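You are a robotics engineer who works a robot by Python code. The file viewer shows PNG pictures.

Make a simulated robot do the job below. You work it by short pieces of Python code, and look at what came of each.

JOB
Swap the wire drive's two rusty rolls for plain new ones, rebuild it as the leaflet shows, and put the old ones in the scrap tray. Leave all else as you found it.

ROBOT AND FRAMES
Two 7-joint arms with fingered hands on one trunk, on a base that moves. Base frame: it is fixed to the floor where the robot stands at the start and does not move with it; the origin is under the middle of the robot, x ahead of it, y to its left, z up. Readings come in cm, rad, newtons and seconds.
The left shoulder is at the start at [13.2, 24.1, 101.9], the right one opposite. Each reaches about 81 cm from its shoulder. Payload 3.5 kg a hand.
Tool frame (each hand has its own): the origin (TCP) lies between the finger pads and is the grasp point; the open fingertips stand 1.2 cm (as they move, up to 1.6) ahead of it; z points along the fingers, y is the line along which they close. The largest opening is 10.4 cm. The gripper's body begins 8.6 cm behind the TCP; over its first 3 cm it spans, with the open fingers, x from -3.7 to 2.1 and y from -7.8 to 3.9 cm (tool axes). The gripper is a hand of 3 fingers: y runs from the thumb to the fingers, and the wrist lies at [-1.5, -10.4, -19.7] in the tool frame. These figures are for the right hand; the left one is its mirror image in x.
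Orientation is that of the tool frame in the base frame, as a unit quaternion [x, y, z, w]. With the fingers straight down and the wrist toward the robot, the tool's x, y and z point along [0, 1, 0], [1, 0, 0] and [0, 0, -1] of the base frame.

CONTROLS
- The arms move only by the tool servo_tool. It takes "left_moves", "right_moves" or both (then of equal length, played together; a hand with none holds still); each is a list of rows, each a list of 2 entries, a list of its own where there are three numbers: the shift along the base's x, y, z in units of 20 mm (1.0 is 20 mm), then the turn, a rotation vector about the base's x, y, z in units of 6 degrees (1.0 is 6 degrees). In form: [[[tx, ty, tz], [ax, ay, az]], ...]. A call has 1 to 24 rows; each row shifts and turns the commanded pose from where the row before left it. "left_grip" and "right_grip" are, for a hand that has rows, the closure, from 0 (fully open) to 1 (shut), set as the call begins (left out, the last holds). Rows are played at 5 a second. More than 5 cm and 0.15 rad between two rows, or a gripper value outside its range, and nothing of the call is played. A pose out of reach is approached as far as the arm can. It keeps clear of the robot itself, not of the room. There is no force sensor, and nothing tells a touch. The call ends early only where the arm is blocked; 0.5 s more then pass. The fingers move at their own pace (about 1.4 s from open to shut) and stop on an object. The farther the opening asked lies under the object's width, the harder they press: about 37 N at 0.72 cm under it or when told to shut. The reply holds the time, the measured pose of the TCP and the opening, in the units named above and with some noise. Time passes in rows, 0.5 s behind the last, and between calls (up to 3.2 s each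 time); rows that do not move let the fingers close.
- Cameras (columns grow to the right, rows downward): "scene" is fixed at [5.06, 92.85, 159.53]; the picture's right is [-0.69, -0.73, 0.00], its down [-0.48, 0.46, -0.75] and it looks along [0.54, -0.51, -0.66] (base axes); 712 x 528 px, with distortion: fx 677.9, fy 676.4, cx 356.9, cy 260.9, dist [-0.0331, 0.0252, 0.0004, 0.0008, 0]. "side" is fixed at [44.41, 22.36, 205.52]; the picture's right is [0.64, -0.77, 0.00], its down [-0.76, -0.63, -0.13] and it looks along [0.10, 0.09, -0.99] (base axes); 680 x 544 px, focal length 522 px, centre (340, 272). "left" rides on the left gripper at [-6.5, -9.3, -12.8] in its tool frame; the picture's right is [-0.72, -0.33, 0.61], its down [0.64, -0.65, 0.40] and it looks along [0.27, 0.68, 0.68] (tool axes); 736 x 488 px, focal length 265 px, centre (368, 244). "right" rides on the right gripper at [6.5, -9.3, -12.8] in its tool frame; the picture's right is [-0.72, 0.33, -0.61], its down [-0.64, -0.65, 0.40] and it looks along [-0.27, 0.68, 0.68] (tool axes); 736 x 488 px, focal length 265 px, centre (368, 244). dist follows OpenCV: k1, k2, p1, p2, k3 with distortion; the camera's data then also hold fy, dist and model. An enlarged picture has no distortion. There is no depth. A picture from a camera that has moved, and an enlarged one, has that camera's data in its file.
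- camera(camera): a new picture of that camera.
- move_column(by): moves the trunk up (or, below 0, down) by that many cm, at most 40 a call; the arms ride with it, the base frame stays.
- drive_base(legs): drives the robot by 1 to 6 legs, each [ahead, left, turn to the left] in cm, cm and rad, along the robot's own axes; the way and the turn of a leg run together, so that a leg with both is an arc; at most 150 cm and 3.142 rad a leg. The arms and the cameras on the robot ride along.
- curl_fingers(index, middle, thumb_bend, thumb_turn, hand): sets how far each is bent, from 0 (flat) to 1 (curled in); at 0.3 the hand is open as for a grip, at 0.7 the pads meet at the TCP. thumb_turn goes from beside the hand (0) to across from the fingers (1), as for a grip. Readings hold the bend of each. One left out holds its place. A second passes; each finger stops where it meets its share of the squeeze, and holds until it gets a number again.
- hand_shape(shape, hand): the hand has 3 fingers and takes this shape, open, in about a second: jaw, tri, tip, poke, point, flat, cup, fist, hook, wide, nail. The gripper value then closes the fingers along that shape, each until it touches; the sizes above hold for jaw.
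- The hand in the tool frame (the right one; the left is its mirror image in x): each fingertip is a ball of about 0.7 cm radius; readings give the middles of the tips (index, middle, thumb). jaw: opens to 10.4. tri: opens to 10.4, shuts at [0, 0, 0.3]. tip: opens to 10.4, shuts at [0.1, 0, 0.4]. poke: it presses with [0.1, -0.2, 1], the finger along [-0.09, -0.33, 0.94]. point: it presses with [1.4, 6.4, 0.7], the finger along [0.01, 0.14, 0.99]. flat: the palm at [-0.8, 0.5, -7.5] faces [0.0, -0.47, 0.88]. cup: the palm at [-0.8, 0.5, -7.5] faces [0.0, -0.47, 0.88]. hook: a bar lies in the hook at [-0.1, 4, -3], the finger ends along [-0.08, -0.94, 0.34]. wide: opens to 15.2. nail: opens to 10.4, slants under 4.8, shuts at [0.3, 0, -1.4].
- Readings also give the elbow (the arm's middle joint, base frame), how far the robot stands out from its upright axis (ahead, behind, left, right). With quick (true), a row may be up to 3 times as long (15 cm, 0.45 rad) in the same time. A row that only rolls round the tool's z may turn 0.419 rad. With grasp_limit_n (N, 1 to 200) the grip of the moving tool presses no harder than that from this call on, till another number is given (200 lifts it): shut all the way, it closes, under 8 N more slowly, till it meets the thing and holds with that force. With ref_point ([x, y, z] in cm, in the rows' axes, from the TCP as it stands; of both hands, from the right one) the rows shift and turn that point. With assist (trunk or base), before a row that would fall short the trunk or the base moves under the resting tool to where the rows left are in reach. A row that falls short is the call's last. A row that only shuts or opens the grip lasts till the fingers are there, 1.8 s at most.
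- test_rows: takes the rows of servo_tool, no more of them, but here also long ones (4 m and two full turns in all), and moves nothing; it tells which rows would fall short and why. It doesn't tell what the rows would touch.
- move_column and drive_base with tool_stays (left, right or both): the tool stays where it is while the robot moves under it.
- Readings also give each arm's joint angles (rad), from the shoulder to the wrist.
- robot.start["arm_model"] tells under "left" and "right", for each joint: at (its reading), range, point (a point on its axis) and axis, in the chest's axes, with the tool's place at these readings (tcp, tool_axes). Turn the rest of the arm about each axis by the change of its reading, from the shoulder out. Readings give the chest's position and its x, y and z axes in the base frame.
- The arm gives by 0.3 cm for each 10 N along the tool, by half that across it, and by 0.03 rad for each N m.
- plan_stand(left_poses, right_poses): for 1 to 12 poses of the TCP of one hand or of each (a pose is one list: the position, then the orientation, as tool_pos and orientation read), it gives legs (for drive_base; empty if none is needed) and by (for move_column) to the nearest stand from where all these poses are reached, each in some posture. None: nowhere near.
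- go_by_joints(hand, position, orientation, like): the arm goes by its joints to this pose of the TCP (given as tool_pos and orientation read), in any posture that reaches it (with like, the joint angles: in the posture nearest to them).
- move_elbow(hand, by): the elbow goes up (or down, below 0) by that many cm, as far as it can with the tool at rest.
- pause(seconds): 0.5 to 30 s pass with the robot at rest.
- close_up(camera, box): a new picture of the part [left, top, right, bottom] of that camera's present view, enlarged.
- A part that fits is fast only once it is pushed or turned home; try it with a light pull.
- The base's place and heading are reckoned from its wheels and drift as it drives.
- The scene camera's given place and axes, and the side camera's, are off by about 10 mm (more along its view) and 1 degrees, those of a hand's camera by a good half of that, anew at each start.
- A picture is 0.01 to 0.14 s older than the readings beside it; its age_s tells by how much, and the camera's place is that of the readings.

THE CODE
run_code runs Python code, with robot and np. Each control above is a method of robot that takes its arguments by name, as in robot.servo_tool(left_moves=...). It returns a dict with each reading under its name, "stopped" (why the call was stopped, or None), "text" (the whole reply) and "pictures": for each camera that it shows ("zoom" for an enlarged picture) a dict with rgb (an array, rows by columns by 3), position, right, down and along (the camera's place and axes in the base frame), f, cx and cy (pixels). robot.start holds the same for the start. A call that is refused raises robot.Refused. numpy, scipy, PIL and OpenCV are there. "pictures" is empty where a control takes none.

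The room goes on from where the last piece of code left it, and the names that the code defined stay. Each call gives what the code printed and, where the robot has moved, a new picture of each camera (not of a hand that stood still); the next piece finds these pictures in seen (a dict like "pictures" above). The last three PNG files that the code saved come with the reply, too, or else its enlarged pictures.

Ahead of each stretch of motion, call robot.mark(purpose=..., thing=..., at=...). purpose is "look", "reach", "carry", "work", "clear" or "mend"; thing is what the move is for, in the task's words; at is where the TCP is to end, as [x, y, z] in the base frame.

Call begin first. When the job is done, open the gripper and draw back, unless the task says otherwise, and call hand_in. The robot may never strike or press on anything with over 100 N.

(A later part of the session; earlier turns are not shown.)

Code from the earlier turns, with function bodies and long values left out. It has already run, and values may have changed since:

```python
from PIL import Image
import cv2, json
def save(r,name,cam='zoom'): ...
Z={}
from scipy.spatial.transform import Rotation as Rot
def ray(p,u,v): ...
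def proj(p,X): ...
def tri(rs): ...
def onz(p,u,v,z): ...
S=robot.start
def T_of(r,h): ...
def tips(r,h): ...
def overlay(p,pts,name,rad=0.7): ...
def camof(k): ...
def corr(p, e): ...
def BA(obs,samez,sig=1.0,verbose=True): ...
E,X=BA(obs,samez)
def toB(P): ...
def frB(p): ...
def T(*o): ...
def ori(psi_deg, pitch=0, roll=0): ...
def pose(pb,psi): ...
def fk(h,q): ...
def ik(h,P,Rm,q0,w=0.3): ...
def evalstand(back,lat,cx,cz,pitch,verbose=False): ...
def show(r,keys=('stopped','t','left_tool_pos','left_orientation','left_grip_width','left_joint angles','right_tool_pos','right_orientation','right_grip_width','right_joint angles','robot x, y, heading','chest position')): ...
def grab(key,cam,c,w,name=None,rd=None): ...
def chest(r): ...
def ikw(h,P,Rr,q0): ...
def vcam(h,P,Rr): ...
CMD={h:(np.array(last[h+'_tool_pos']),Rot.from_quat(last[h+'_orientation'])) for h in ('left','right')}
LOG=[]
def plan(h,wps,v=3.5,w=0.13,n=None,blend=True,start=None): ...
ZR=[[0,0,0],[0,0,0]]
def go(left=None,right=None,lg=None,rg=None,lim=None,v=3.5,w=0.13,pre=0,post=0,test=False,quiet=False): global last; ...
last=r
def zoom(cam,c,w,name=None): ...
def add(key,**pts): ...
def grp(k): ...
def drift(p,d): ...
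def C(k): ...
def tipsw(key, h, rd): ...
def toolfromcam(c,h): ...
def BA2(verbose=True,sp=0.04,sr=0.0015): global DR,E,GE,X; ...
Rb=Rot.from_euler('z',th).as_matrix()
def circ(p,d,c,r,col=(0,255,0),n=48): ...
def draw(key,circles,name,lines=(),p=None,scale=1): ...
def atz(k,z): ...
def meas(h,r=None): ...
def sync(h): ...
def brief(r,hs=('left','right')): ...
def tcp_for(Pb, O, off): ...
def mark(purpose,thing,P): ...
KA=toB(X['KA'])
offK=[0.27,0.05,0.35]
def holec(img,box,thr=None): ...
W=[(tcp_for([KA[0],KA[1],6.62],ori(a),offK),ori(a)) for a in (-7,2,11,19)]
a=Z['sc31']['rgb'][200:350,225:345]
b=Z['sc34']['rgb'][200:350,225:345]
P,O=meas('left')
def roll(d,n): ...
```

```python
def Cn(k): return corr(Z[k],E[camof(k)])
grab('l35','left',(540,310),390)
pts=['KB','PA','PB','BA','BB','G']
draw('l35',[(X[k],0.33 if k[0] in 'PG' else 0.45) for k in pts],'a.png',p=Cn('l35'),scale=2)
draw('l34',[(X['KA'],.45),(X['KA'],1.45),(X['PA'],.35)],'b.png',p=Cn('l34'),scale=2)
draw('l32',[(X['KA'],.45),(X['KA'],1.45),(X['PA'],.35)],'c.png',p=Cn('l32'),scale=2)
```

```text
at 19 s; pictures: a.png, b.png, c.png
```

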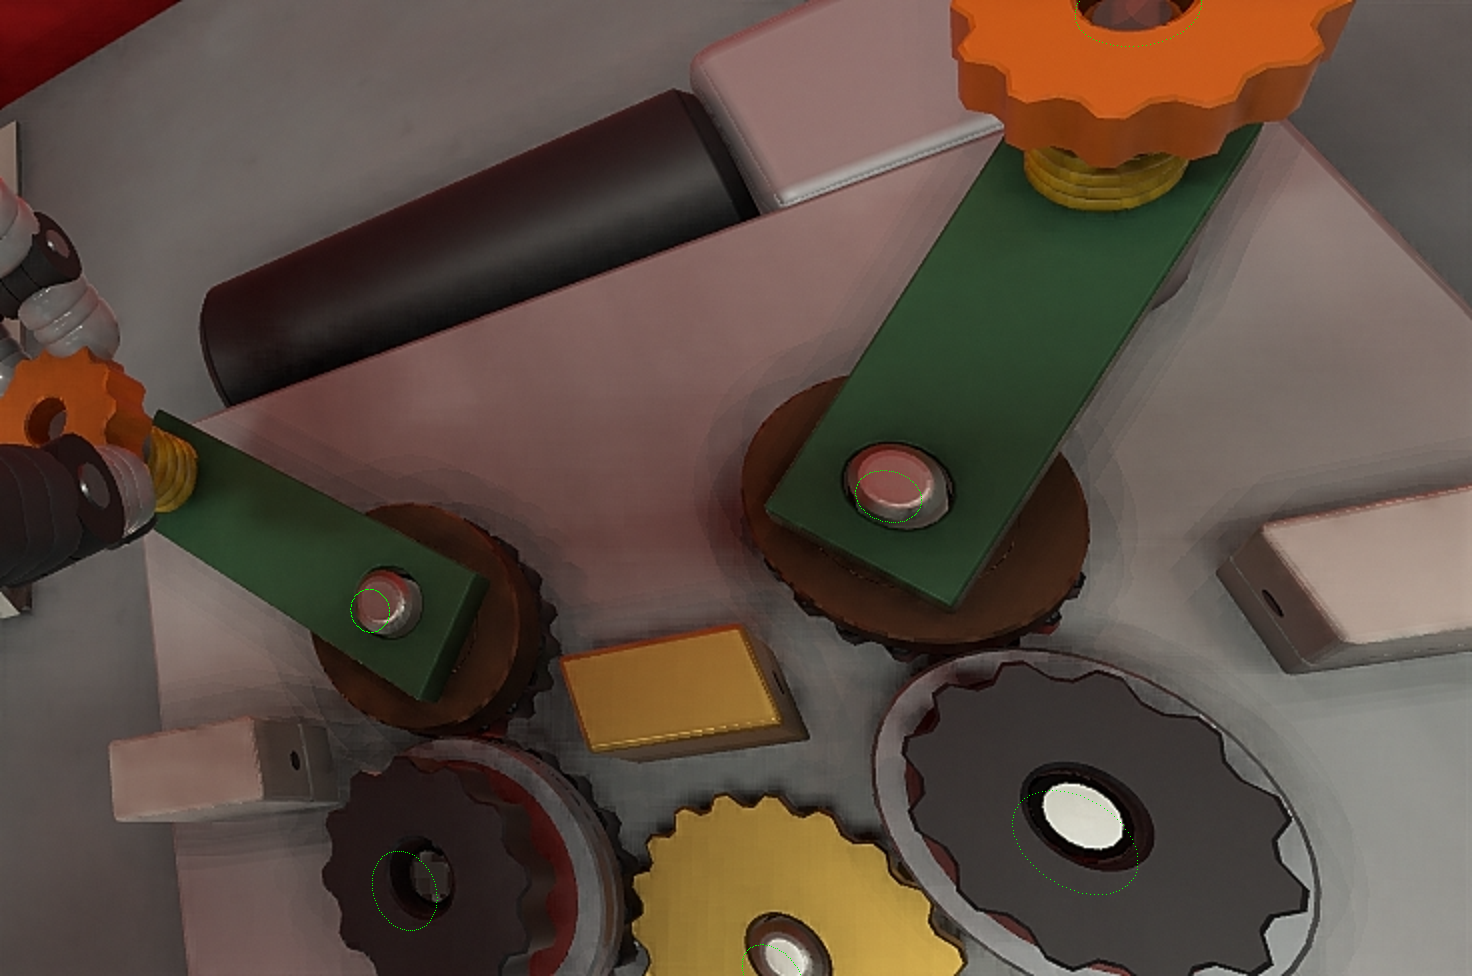

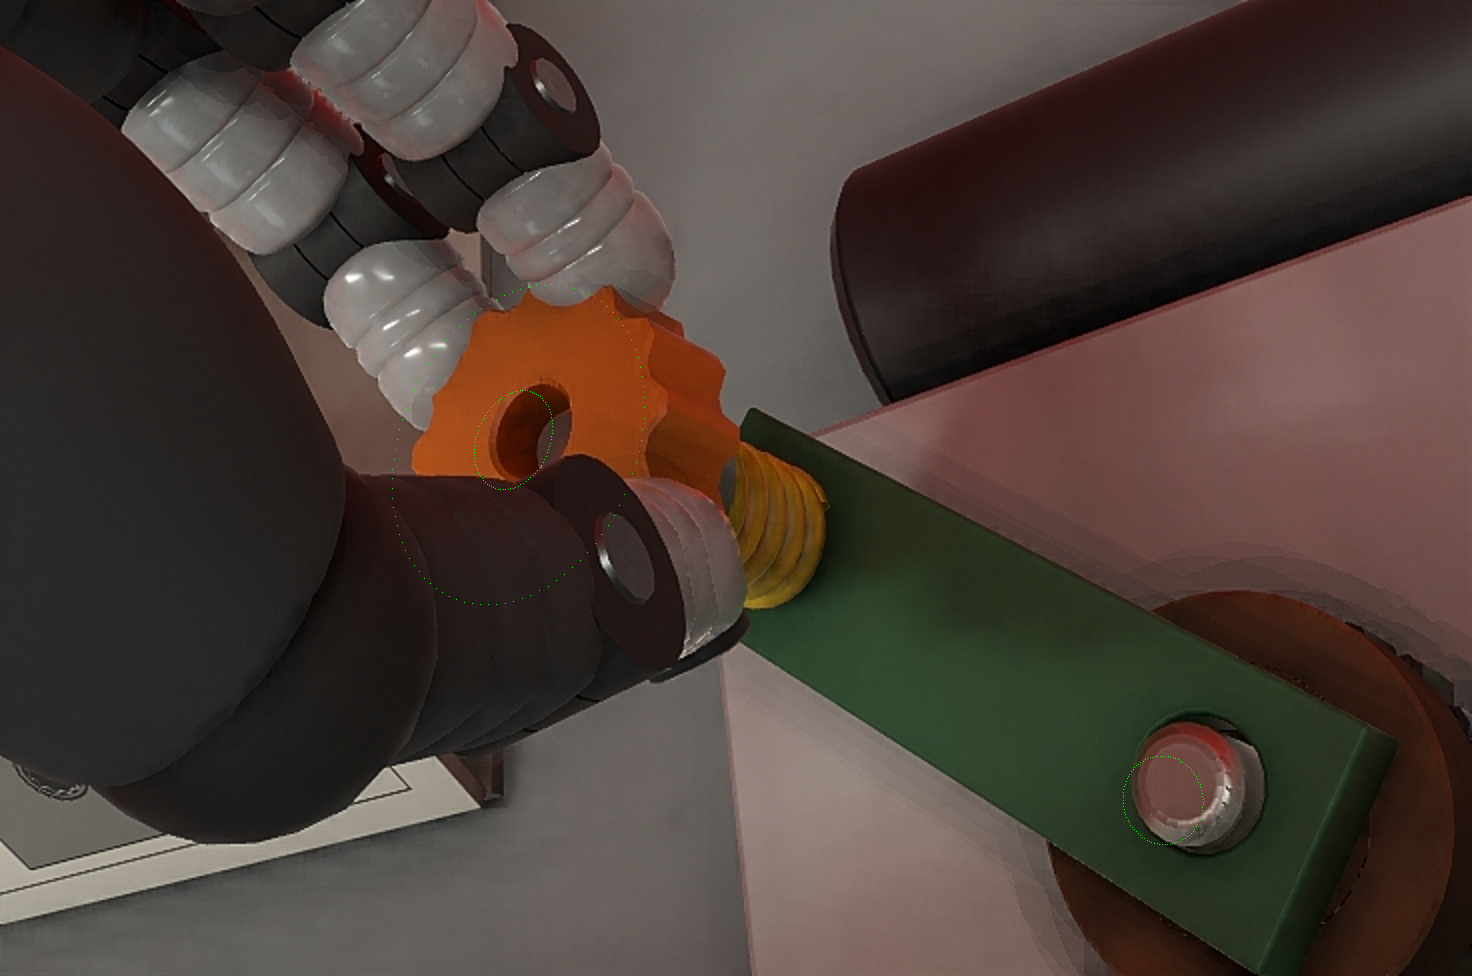

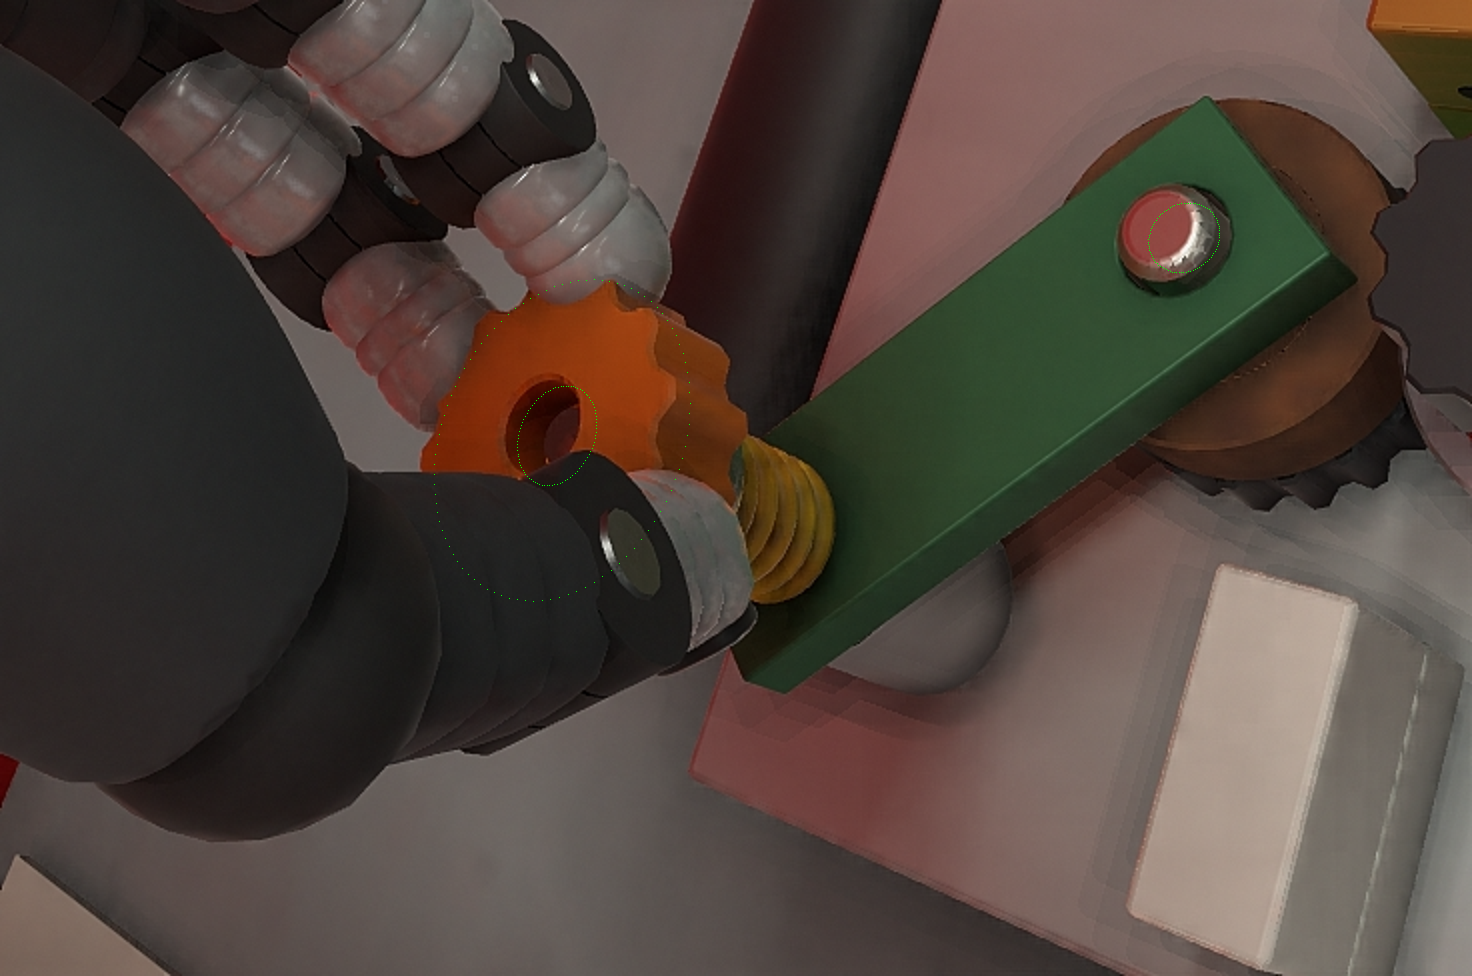

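```python
Wl=[(tcp_for([KA[0],KA[1]-0.1,6.68],ori(a),offK),ori(a)) for a in np.linspace(19,105,11)[1:]]
Pr=frB([3,-27,14]); Wr=[(Pr,ori(25),2.5)]
go(left=Wl,right=Wr,w=0.145,test=True)
mark('work','left orange knob',Wl[-1][0])
r=go(left=Wl,right=Wr,w=0.145,rg=0.5)
grab('l36','left',(385,300),200,'b.png')
grab('sc36','scene',(385,215),119)
def knobcmp(k0,k1,name='a.png',box=(225,170,345,350),s=5):
    x0,y0,x1,y1=box
    a=Z[k0]['rgb'][y0:y1,x0:x1]; b=Z[k1]['rgb'][y0:y1,x0:x1]
    Image.fromarray(np.hstack([a,b])).resize((2*(x1-x0)*s,(y1-y0)*s),Image.BICUBIC).save(name)
knobcmp('sc31','sc36')
print(Z['sc36']['rgb'][222:258,287,0])
```

```text
left 11 every row is in reach
left fingertips at the last pose, as now bent (base frame): [[63.1, 33.5, 96.3], [61.4, 32.6, 96.2], [64.2, 30.6, 96.2]]
right 11 every row is in reach
right fingertips at the last pose, as now bent (base frame): [[75.5, 2.8, 103.3], [76.7, 1.6, 103.2], [67.3, -5.6, 103.4]]
left t 21.7 B [5.41 7.35 6.96] err [ 0.26  0.05 -0.07] rd [ 0.08  0.15 -0.11] deg [0.53 0.04 0.58] w 1.66 tips [[-0.62, 1.46, 0.3], [1.12, 1.6, 0.37], [-0.29, -1.59, 0.29]] q [ 1.67  0.02 -1.81  0.94  1.45 -1.97  2.73]
right t 21.7 B [  3.03 -26.99  13.81] err [ 0.03  0.01 -0.19] rd [ 0.08 -0.07 -0.05] deg [0.31 0.31 0.25] w 5.17 tips [[0.56, 3.27, 0.37], [-1.09, 3.27, 0.47], [-0.02, -3.26, 0.29]] q [ 1.35  0.97 -1.11  1.95  1.17 -1.23  0.5 ]
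[62 62 62 63 63 60 60 58 57 55 51 44 38 31 32 45 47 45 45 47 49 48 48 48
 48 48 48 46 47 48 47 47 47 46 45 44]
at 22 s; pictures: scene, right, left, side, b.png, a.png
```

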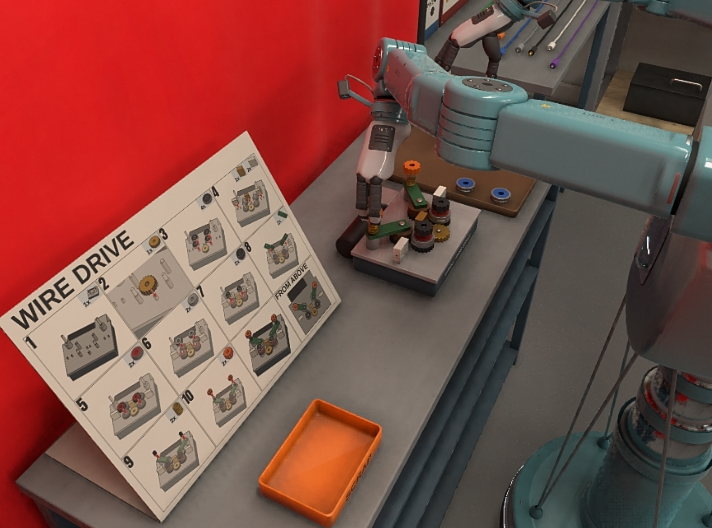

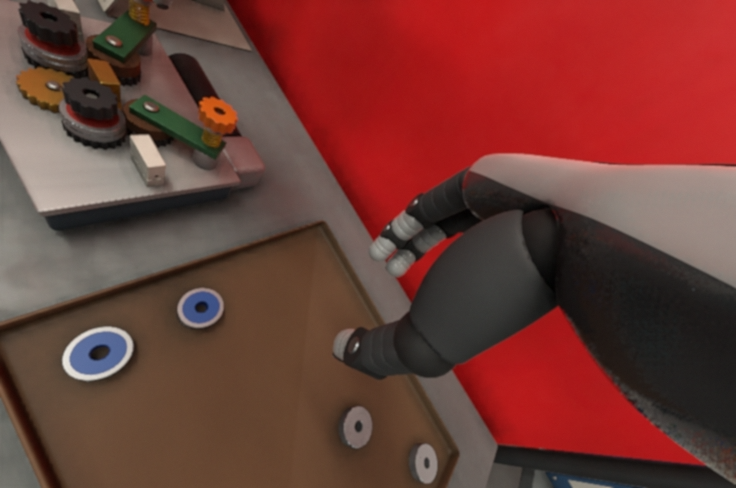

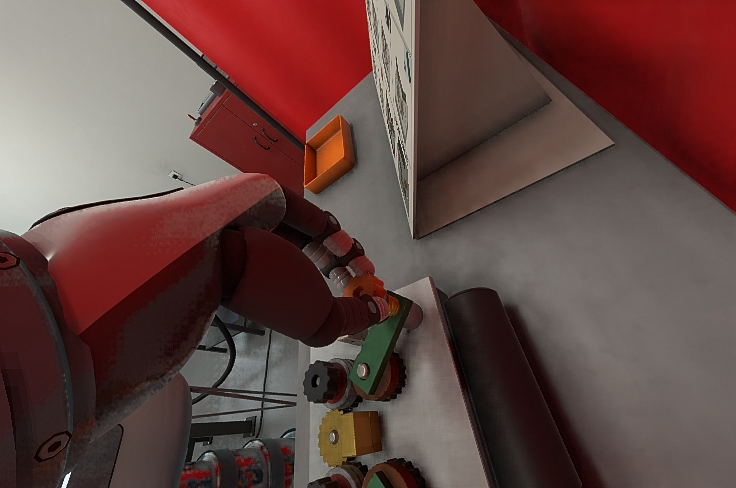

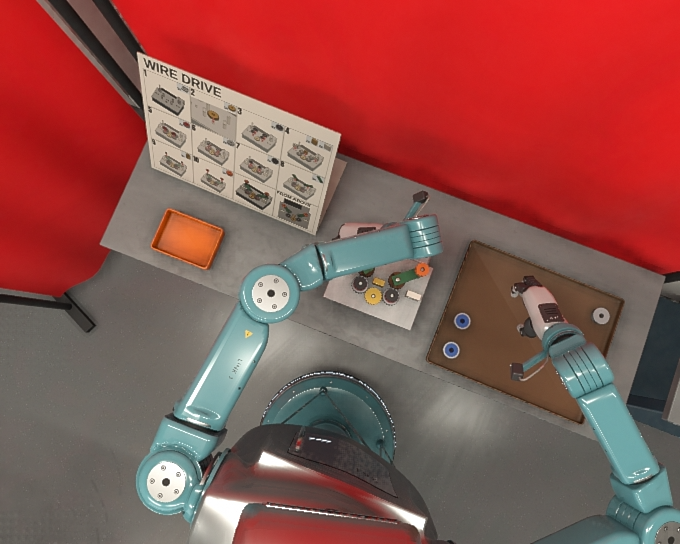

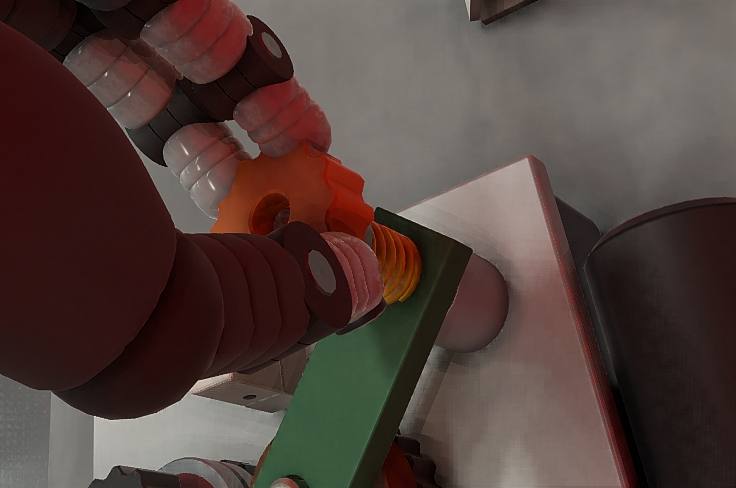

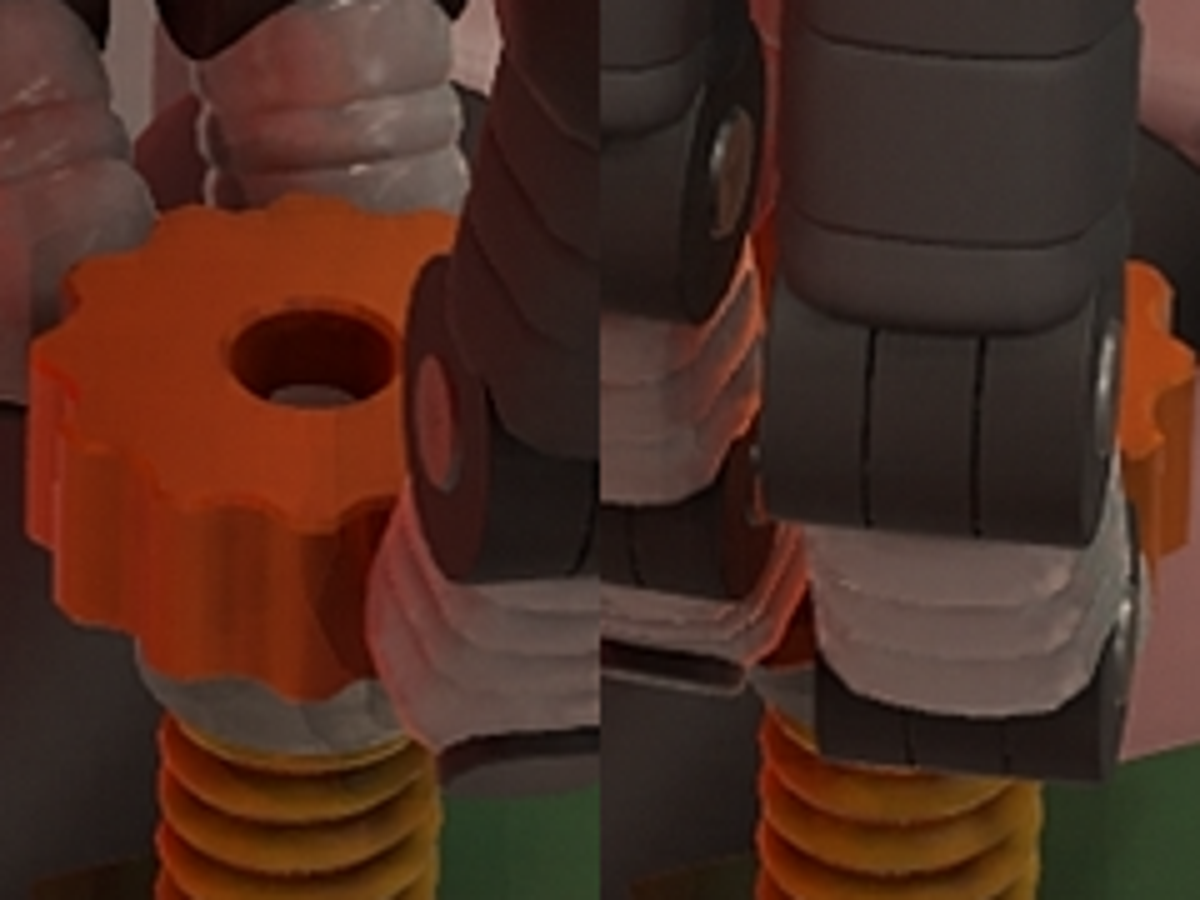

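```python
ims=[]
for k in ('l30','l34','l36'):
    a=Z[k]['rgb'][170:260,230:320].astype(float); a=(255*(a/255)**0.55).astype(np.uint8); ims.append(a)
Image.fromarray(np.hstack(ims)).resize((1350,450),Image.BICUBIC).save('a.png')
grab('r30','right',(150,95),290,'b.png')
grab('r31','right',(390,430),170,'c.png')
```

```text
at 22 s; pictures: a.png, b.png, c.png
```

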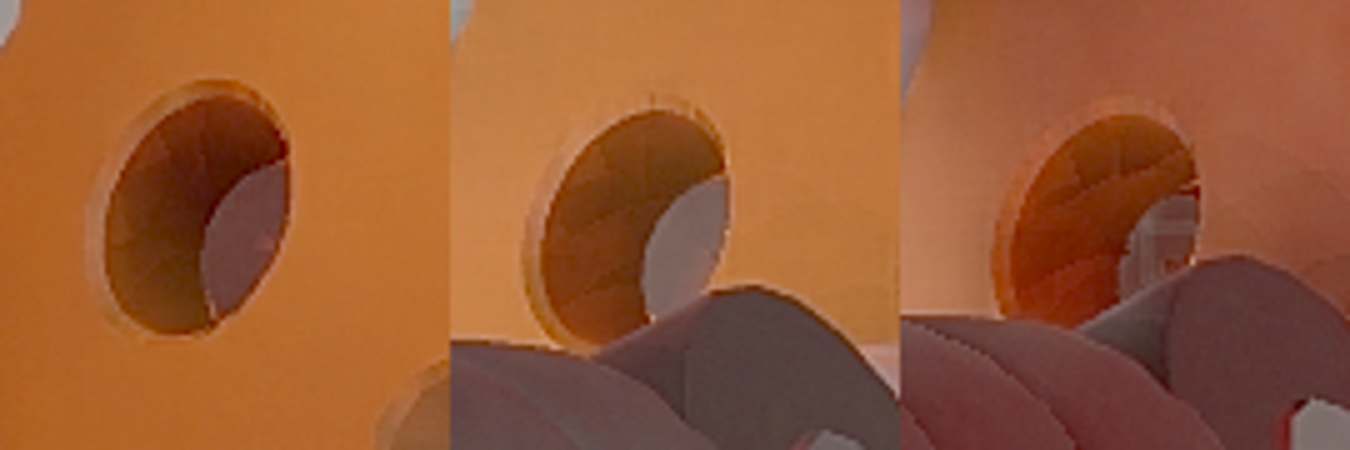

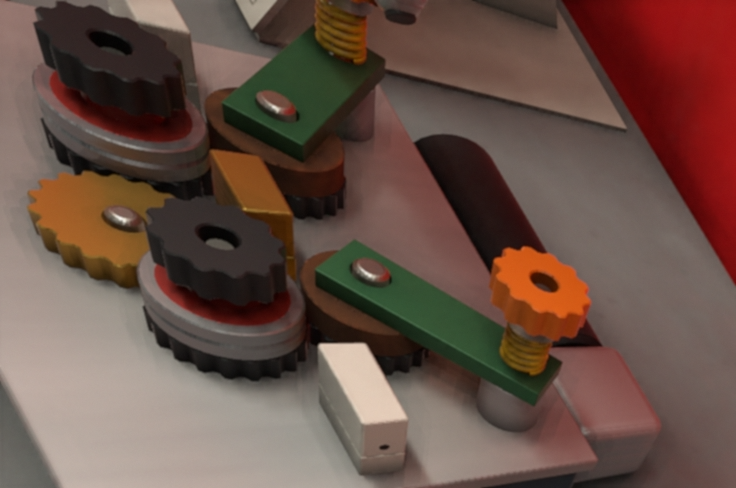

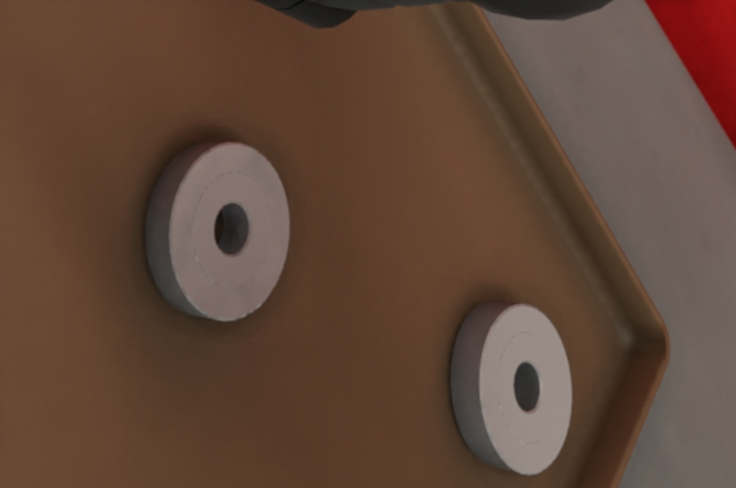

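```python
def call(h,rows,grip=None,lim=None,ref=None,quiet=False):
    global last
    kw={h+'_moves':rows}
    if grip is not None: kw[h+'_grip']=grip
    if lim is not None: kw['grasp_limit_n']=lim
    if ref is not None: kw['ref_point']=[float(x) for x in ref]
    r=robot.servo_tool(**kw); last=r; LOG.append({k:x for k,x in r.items() if k!='pictures'})
    P,O=CMD[h]; off=O.inv().apply(ref) if ref is not None else np.zeros(3); Q=P+O.apply(off)
    for t,a in rows:
        Q=Q+2*np.array(t); O=Rot.from_rotvec(np.radians(6*np.array(a)))*O
    CMD[h]=(Q-O.apply(off),O)
    if r['stopped']: print(r['text'])
    if not quiet: brief(r,[h])
    return r
def shiftrow(db): return [[float(x) for x in (Rb@np.array(db,float))/2],[0,0,0]]
def psi_of(O):
    y=Rb.T@O.apply([0,1,0]); return np.degrees(np.arctan2(y[1],y[0]))
def rollrows(d,step=15):
    n=int(np.ceil(abs(d)/step-1e-6)); return [[[0,0,0],[0,0,float(d/n/6)]]]*n
offK=np.array([0.25,0.03,0])
ref=CMD['left'][1].apply(offK)
rows=[ZR,shiftrow([0,0.1,-0.3])]+rollrows(-210,17.5)
print(robot.test_rows(left_moves=rows,ref_point=[float(x) for x in ref])['text'])
mark('reach','left orange knob',frB([KA[0],KA[1],6.7]))
r=call('left',rows,grip=0.61,ref=ref)
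grab('l37','left',(385,300),200)
draw('l37',[(X['KA'],.45),(X['PA'],.35)],'b.png',p=Cn('l37'),scale=2)
grab('sc37','scene',(385,215),119,'a.png')
```

```text
every row is in reach
left fingertips at the last pose, as now bent (base frame): [[62.2, 30.3, 96.0], [63.9, 30.2, 96.0], [62.4, 33.4, 95.9]]
left t 26.2 B [4.56 7.31 6.83] err [-0.11 -0.14  0.1 ] rd [-0.16 -0.07 -0.08] deg [-0.67  0.24  0.34] w 4.09 tips [[-0.58, 2.68, 0.36], [1.1, 2.7, 0.44], [0.01, -2.88, 0.3]] q [ 1.59  0.52 -1.63  1.15  2.19 -1.24 -1.35]
at 26 s; pictures: scene, left, side, b.png, a.png
```

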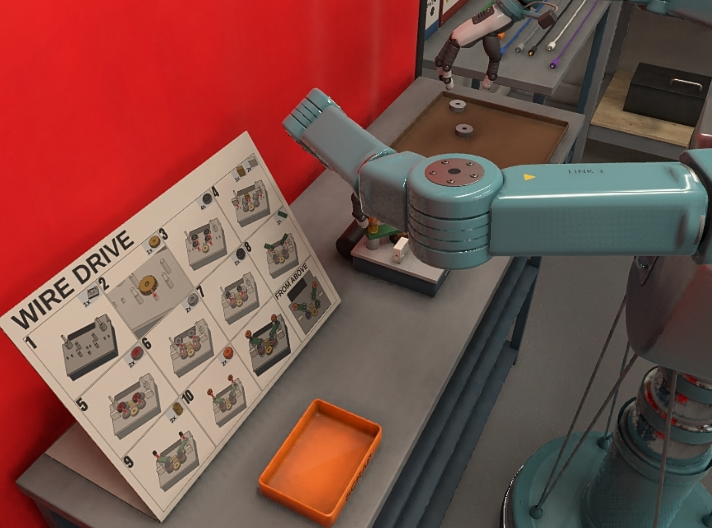

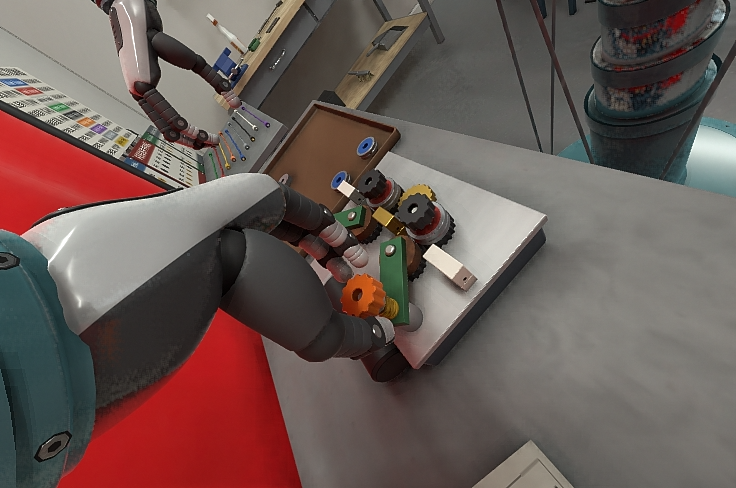

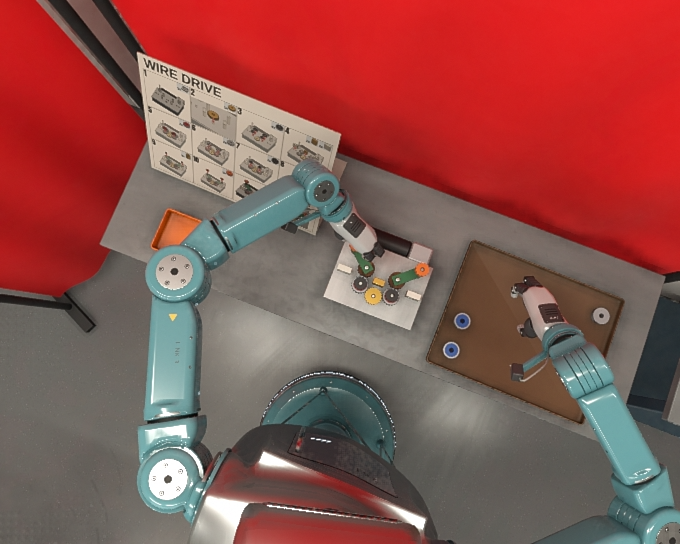

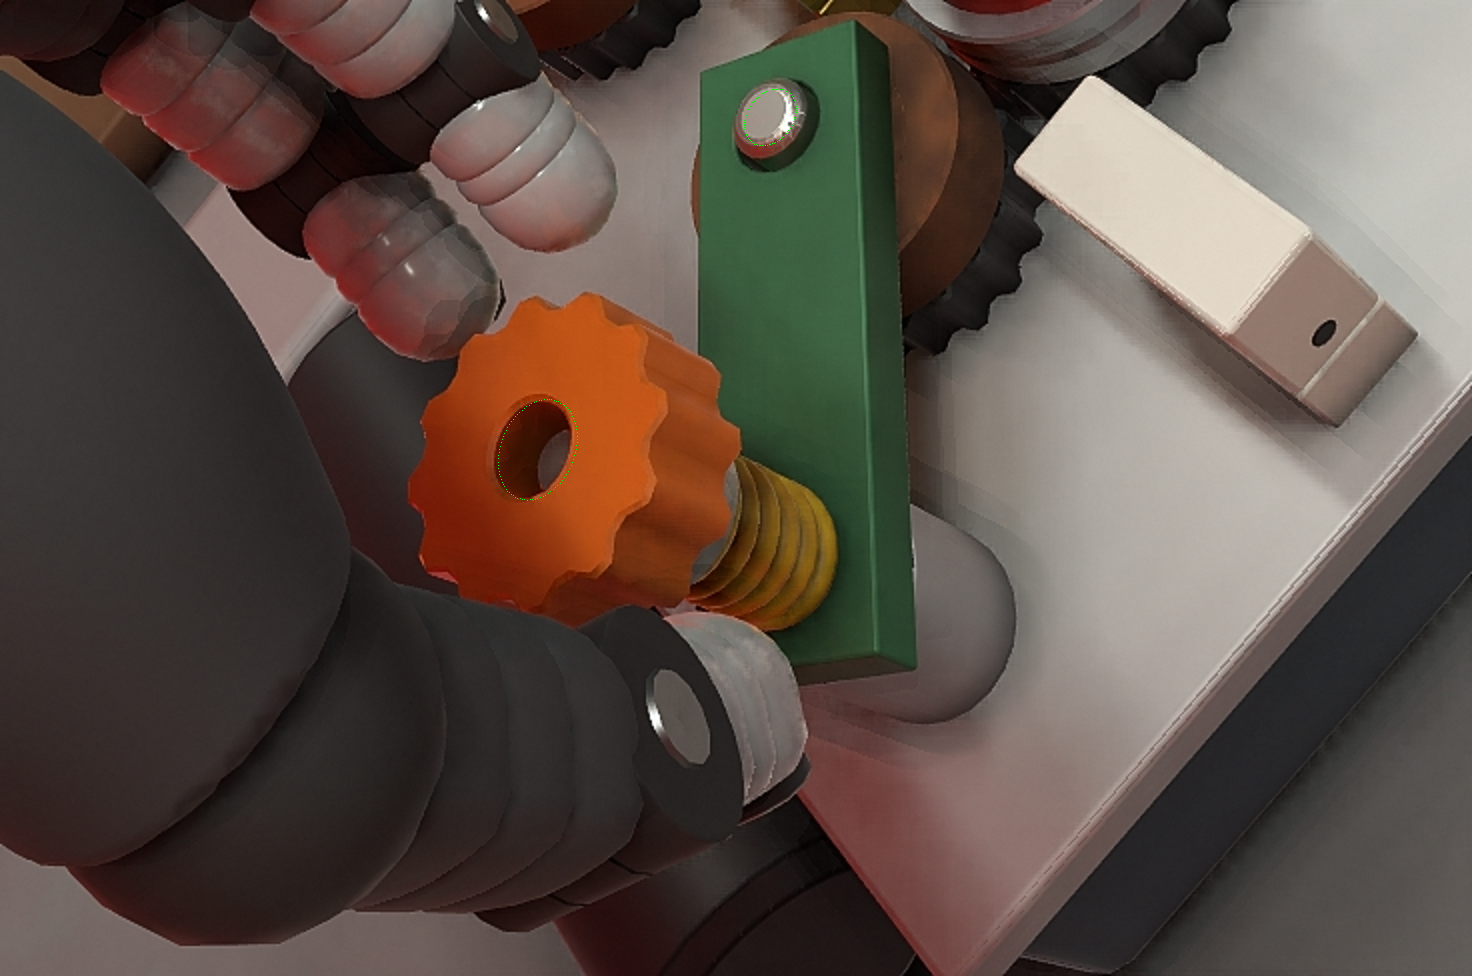

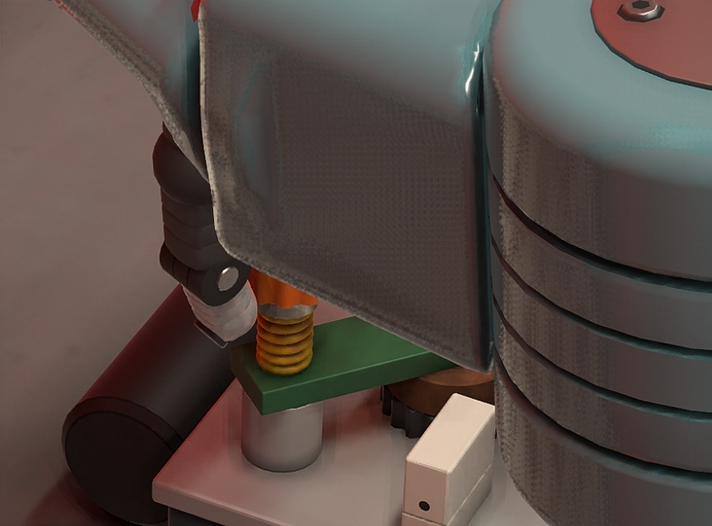

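```python
mark('work','left orange knob',frB([KA[0],KA[1],7.0]))
ref=CMD['left'][1].apply(offK)
rows=[shiftrow([0.04,0.04,-0.15]),ZR,ZR,shiftrow([0,0,0.5])]+rollrows(210,15)
r=call('left',rows,grip=1.0,lim=22,ref=ref)
grab('l38','left',(385,300),200,'b.png')
grab('sc38','scene',(385,215),119)
def holes(keys,name='c.png',box=(230,170,320,260)):
    ims=[]
    for k in keys:
        a=Z[k]['rgb'][box[1]:box[3],box[0]:box[2]].astype(float); a=(255*(a/255)**0.55).astype(np.uint8); ims.append(a)
    im=np.hstack(ims); s=1400/im.shape[1]
    Image.fromarray(im).resize((1400,int(im.shape[0]*s)),Image.BICUBIC).save(name)
holes(['l30','l36','l38']); knobcmp('sc36','sc38')
```

```text
left t 30.3 B [5.26 7.52 7.05] err [ 0.07  0.08 -0.03] rd [-0.11 -0.   -0.1 ] deg [0.23 0.25 0.71] w 1.75 tips [[-0.7, 1.57, 0.3], [1.32, 1.51, 0.29], [-0.19, -1.68, 0.14]] q [ 1.7   0.02 -1.85  0.96  1.5  -1.96  2.73]
at 30 s; pictures: scene, left, side, b.png, c.png, a.png
```

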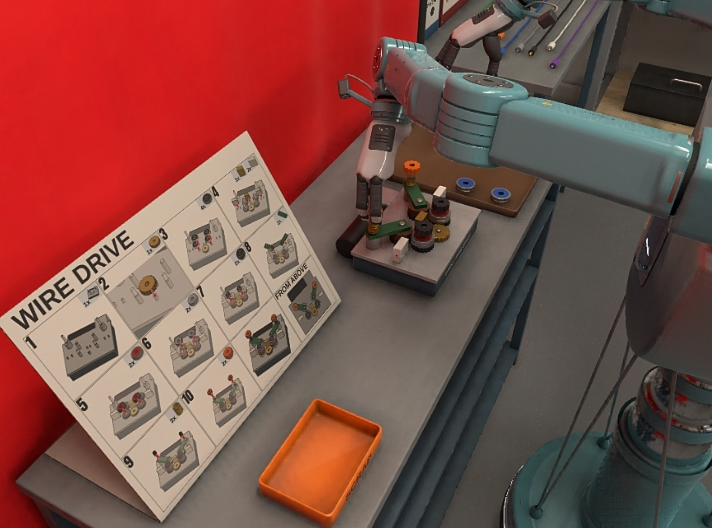

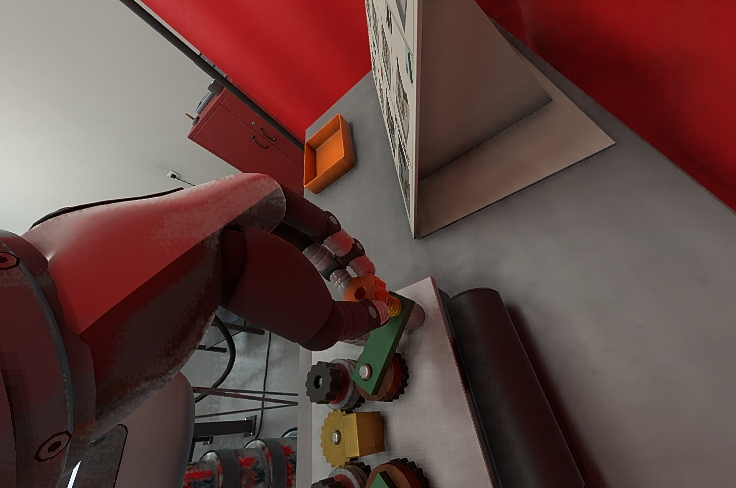

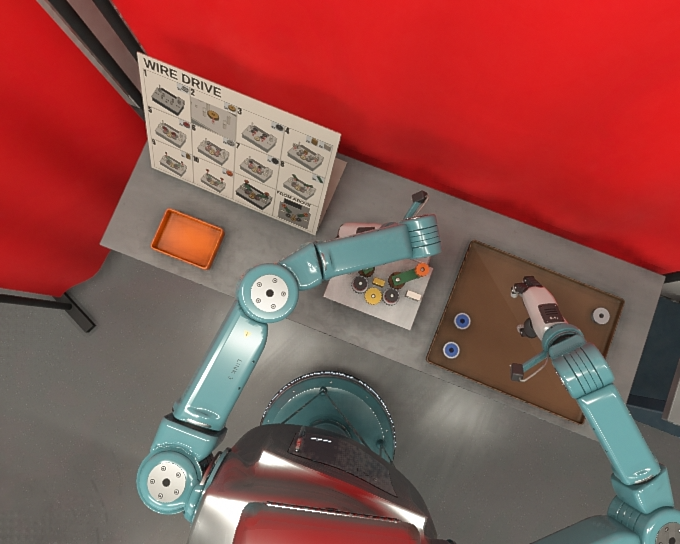

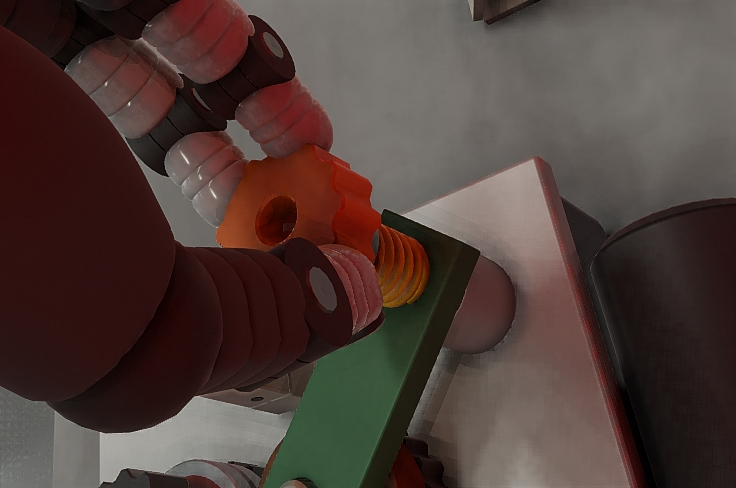

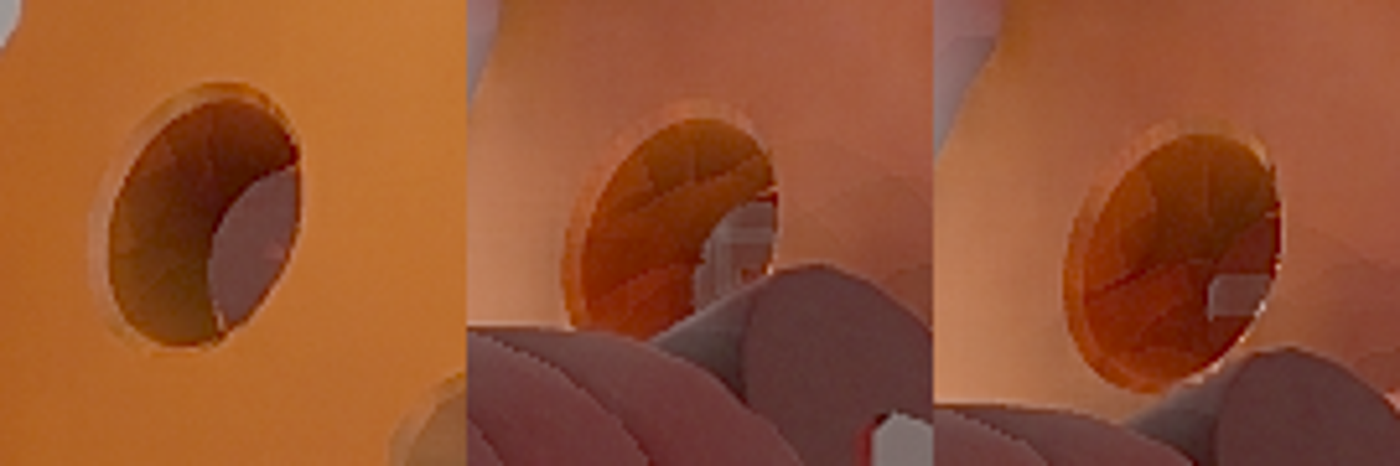

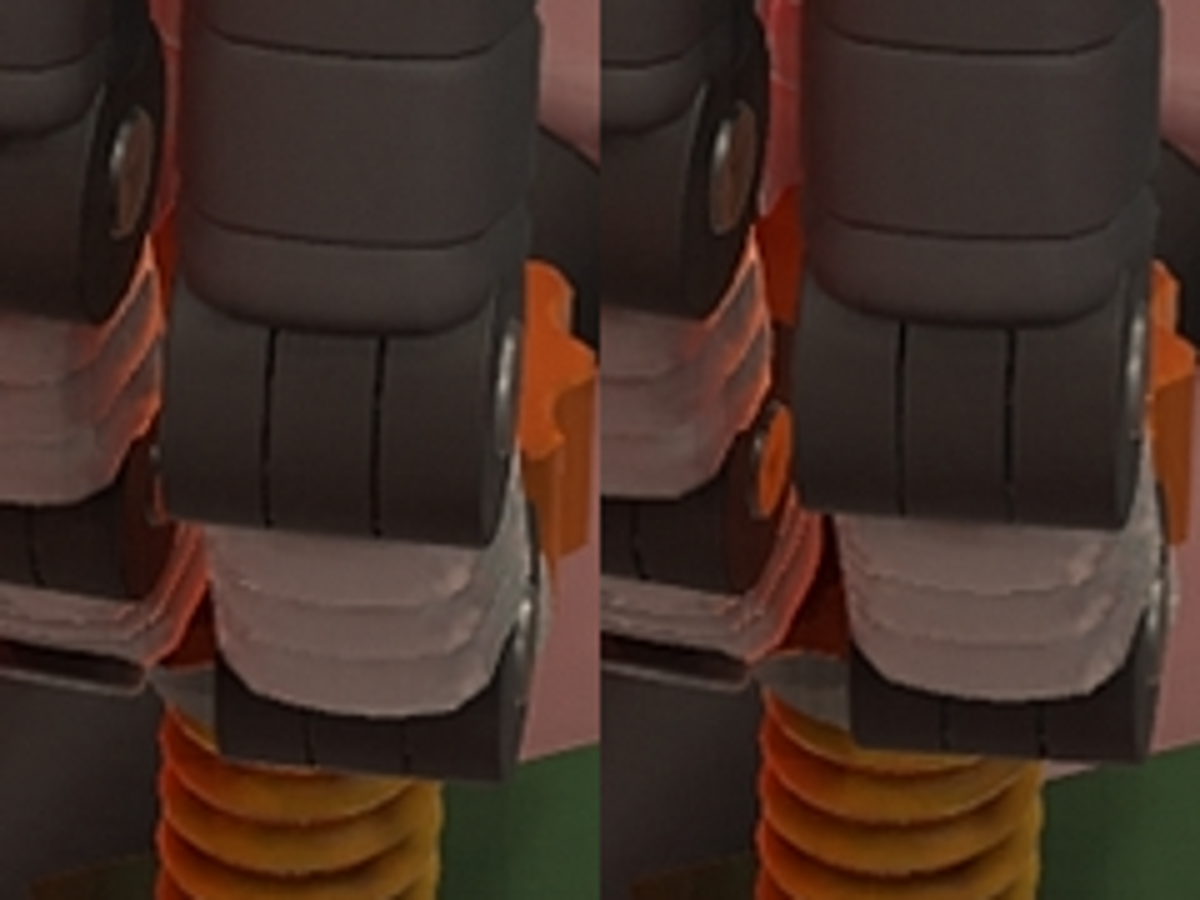

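```python
NS=[0]
def axis_cmd(h,off): return toB(CMD[h][0]+CMD[h][1].apply(off))
def stroke_off(h,K,off,zg,sweep,thing,pull=0.45,lim=22):
    a=axis_cmd(h,off); ref=CMD[h][1].apply(off)
    mark('reach',thing,frB([K[0],K[1],zg]))
    r=call(h,[ZR,shiftrow([K[0]-a[0],K[1]-a[1],zg-a[2]])]+rollrows(-sweep,17.5),grip=0.61,ref=ref,quiet=True)
    if r['stopped']: return r
    brief(r,[h]); ref=CMD[h][1].apply(off)
    mark('work',thing,frB([K[0],K[1],zg+pull]))
    return call(h,[ZR,ZR]+rollrows(sweep,15)+[shiftrow([0,0,pull/2])]*2,grip=1.0,lim=lim,ref=ref)
print(axis_cmd('left',offK))
KAc=np.array([4.93,7.40])
r=stroke_off('left',KAc,offK,6.7,210,'left orange knob')
grab('l39','left',(385,300),200,'b.png')
grab('sc39','scene',(385,215),119)
holes(['l30','l38','l39']); knobcmp('sc38','sc39')
```

```text
[4.94021113 7.3993072  7.08      ]
left t 34.8 B [4.58 7.4  6.71] err [-0.12 -0.09  0.01] rd [-0.07 -0.02 -0.26] deg [-0.62  0.25  0.35] w 4.22 tips [[-0.52, 2.78, 0.4], [1.07, 2.79, 0.24], [-0.06, -2.79, 0.33]] q [ 1.59  0.52 -1.62  1.14  2.18 -1.25 -1.35]
left t 39.9 B [5.35 7.52 6.74] err [ 0.17  0.08 -0.41] rd [ 0.02  0.07 -0.43] deg [ 0.4  -0.09  0.62] w 1.9 tips [[-0.64, 1.44, 0.32], [1.11, 1.62, 0.22], [-0.18, -1.7, 0.28]] q [ 1.71  0.02 -1.88  0.96  1.52 -1.94  2.74]
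at 40 s; pictures: scene, side, b.png, c.png, a.png
```

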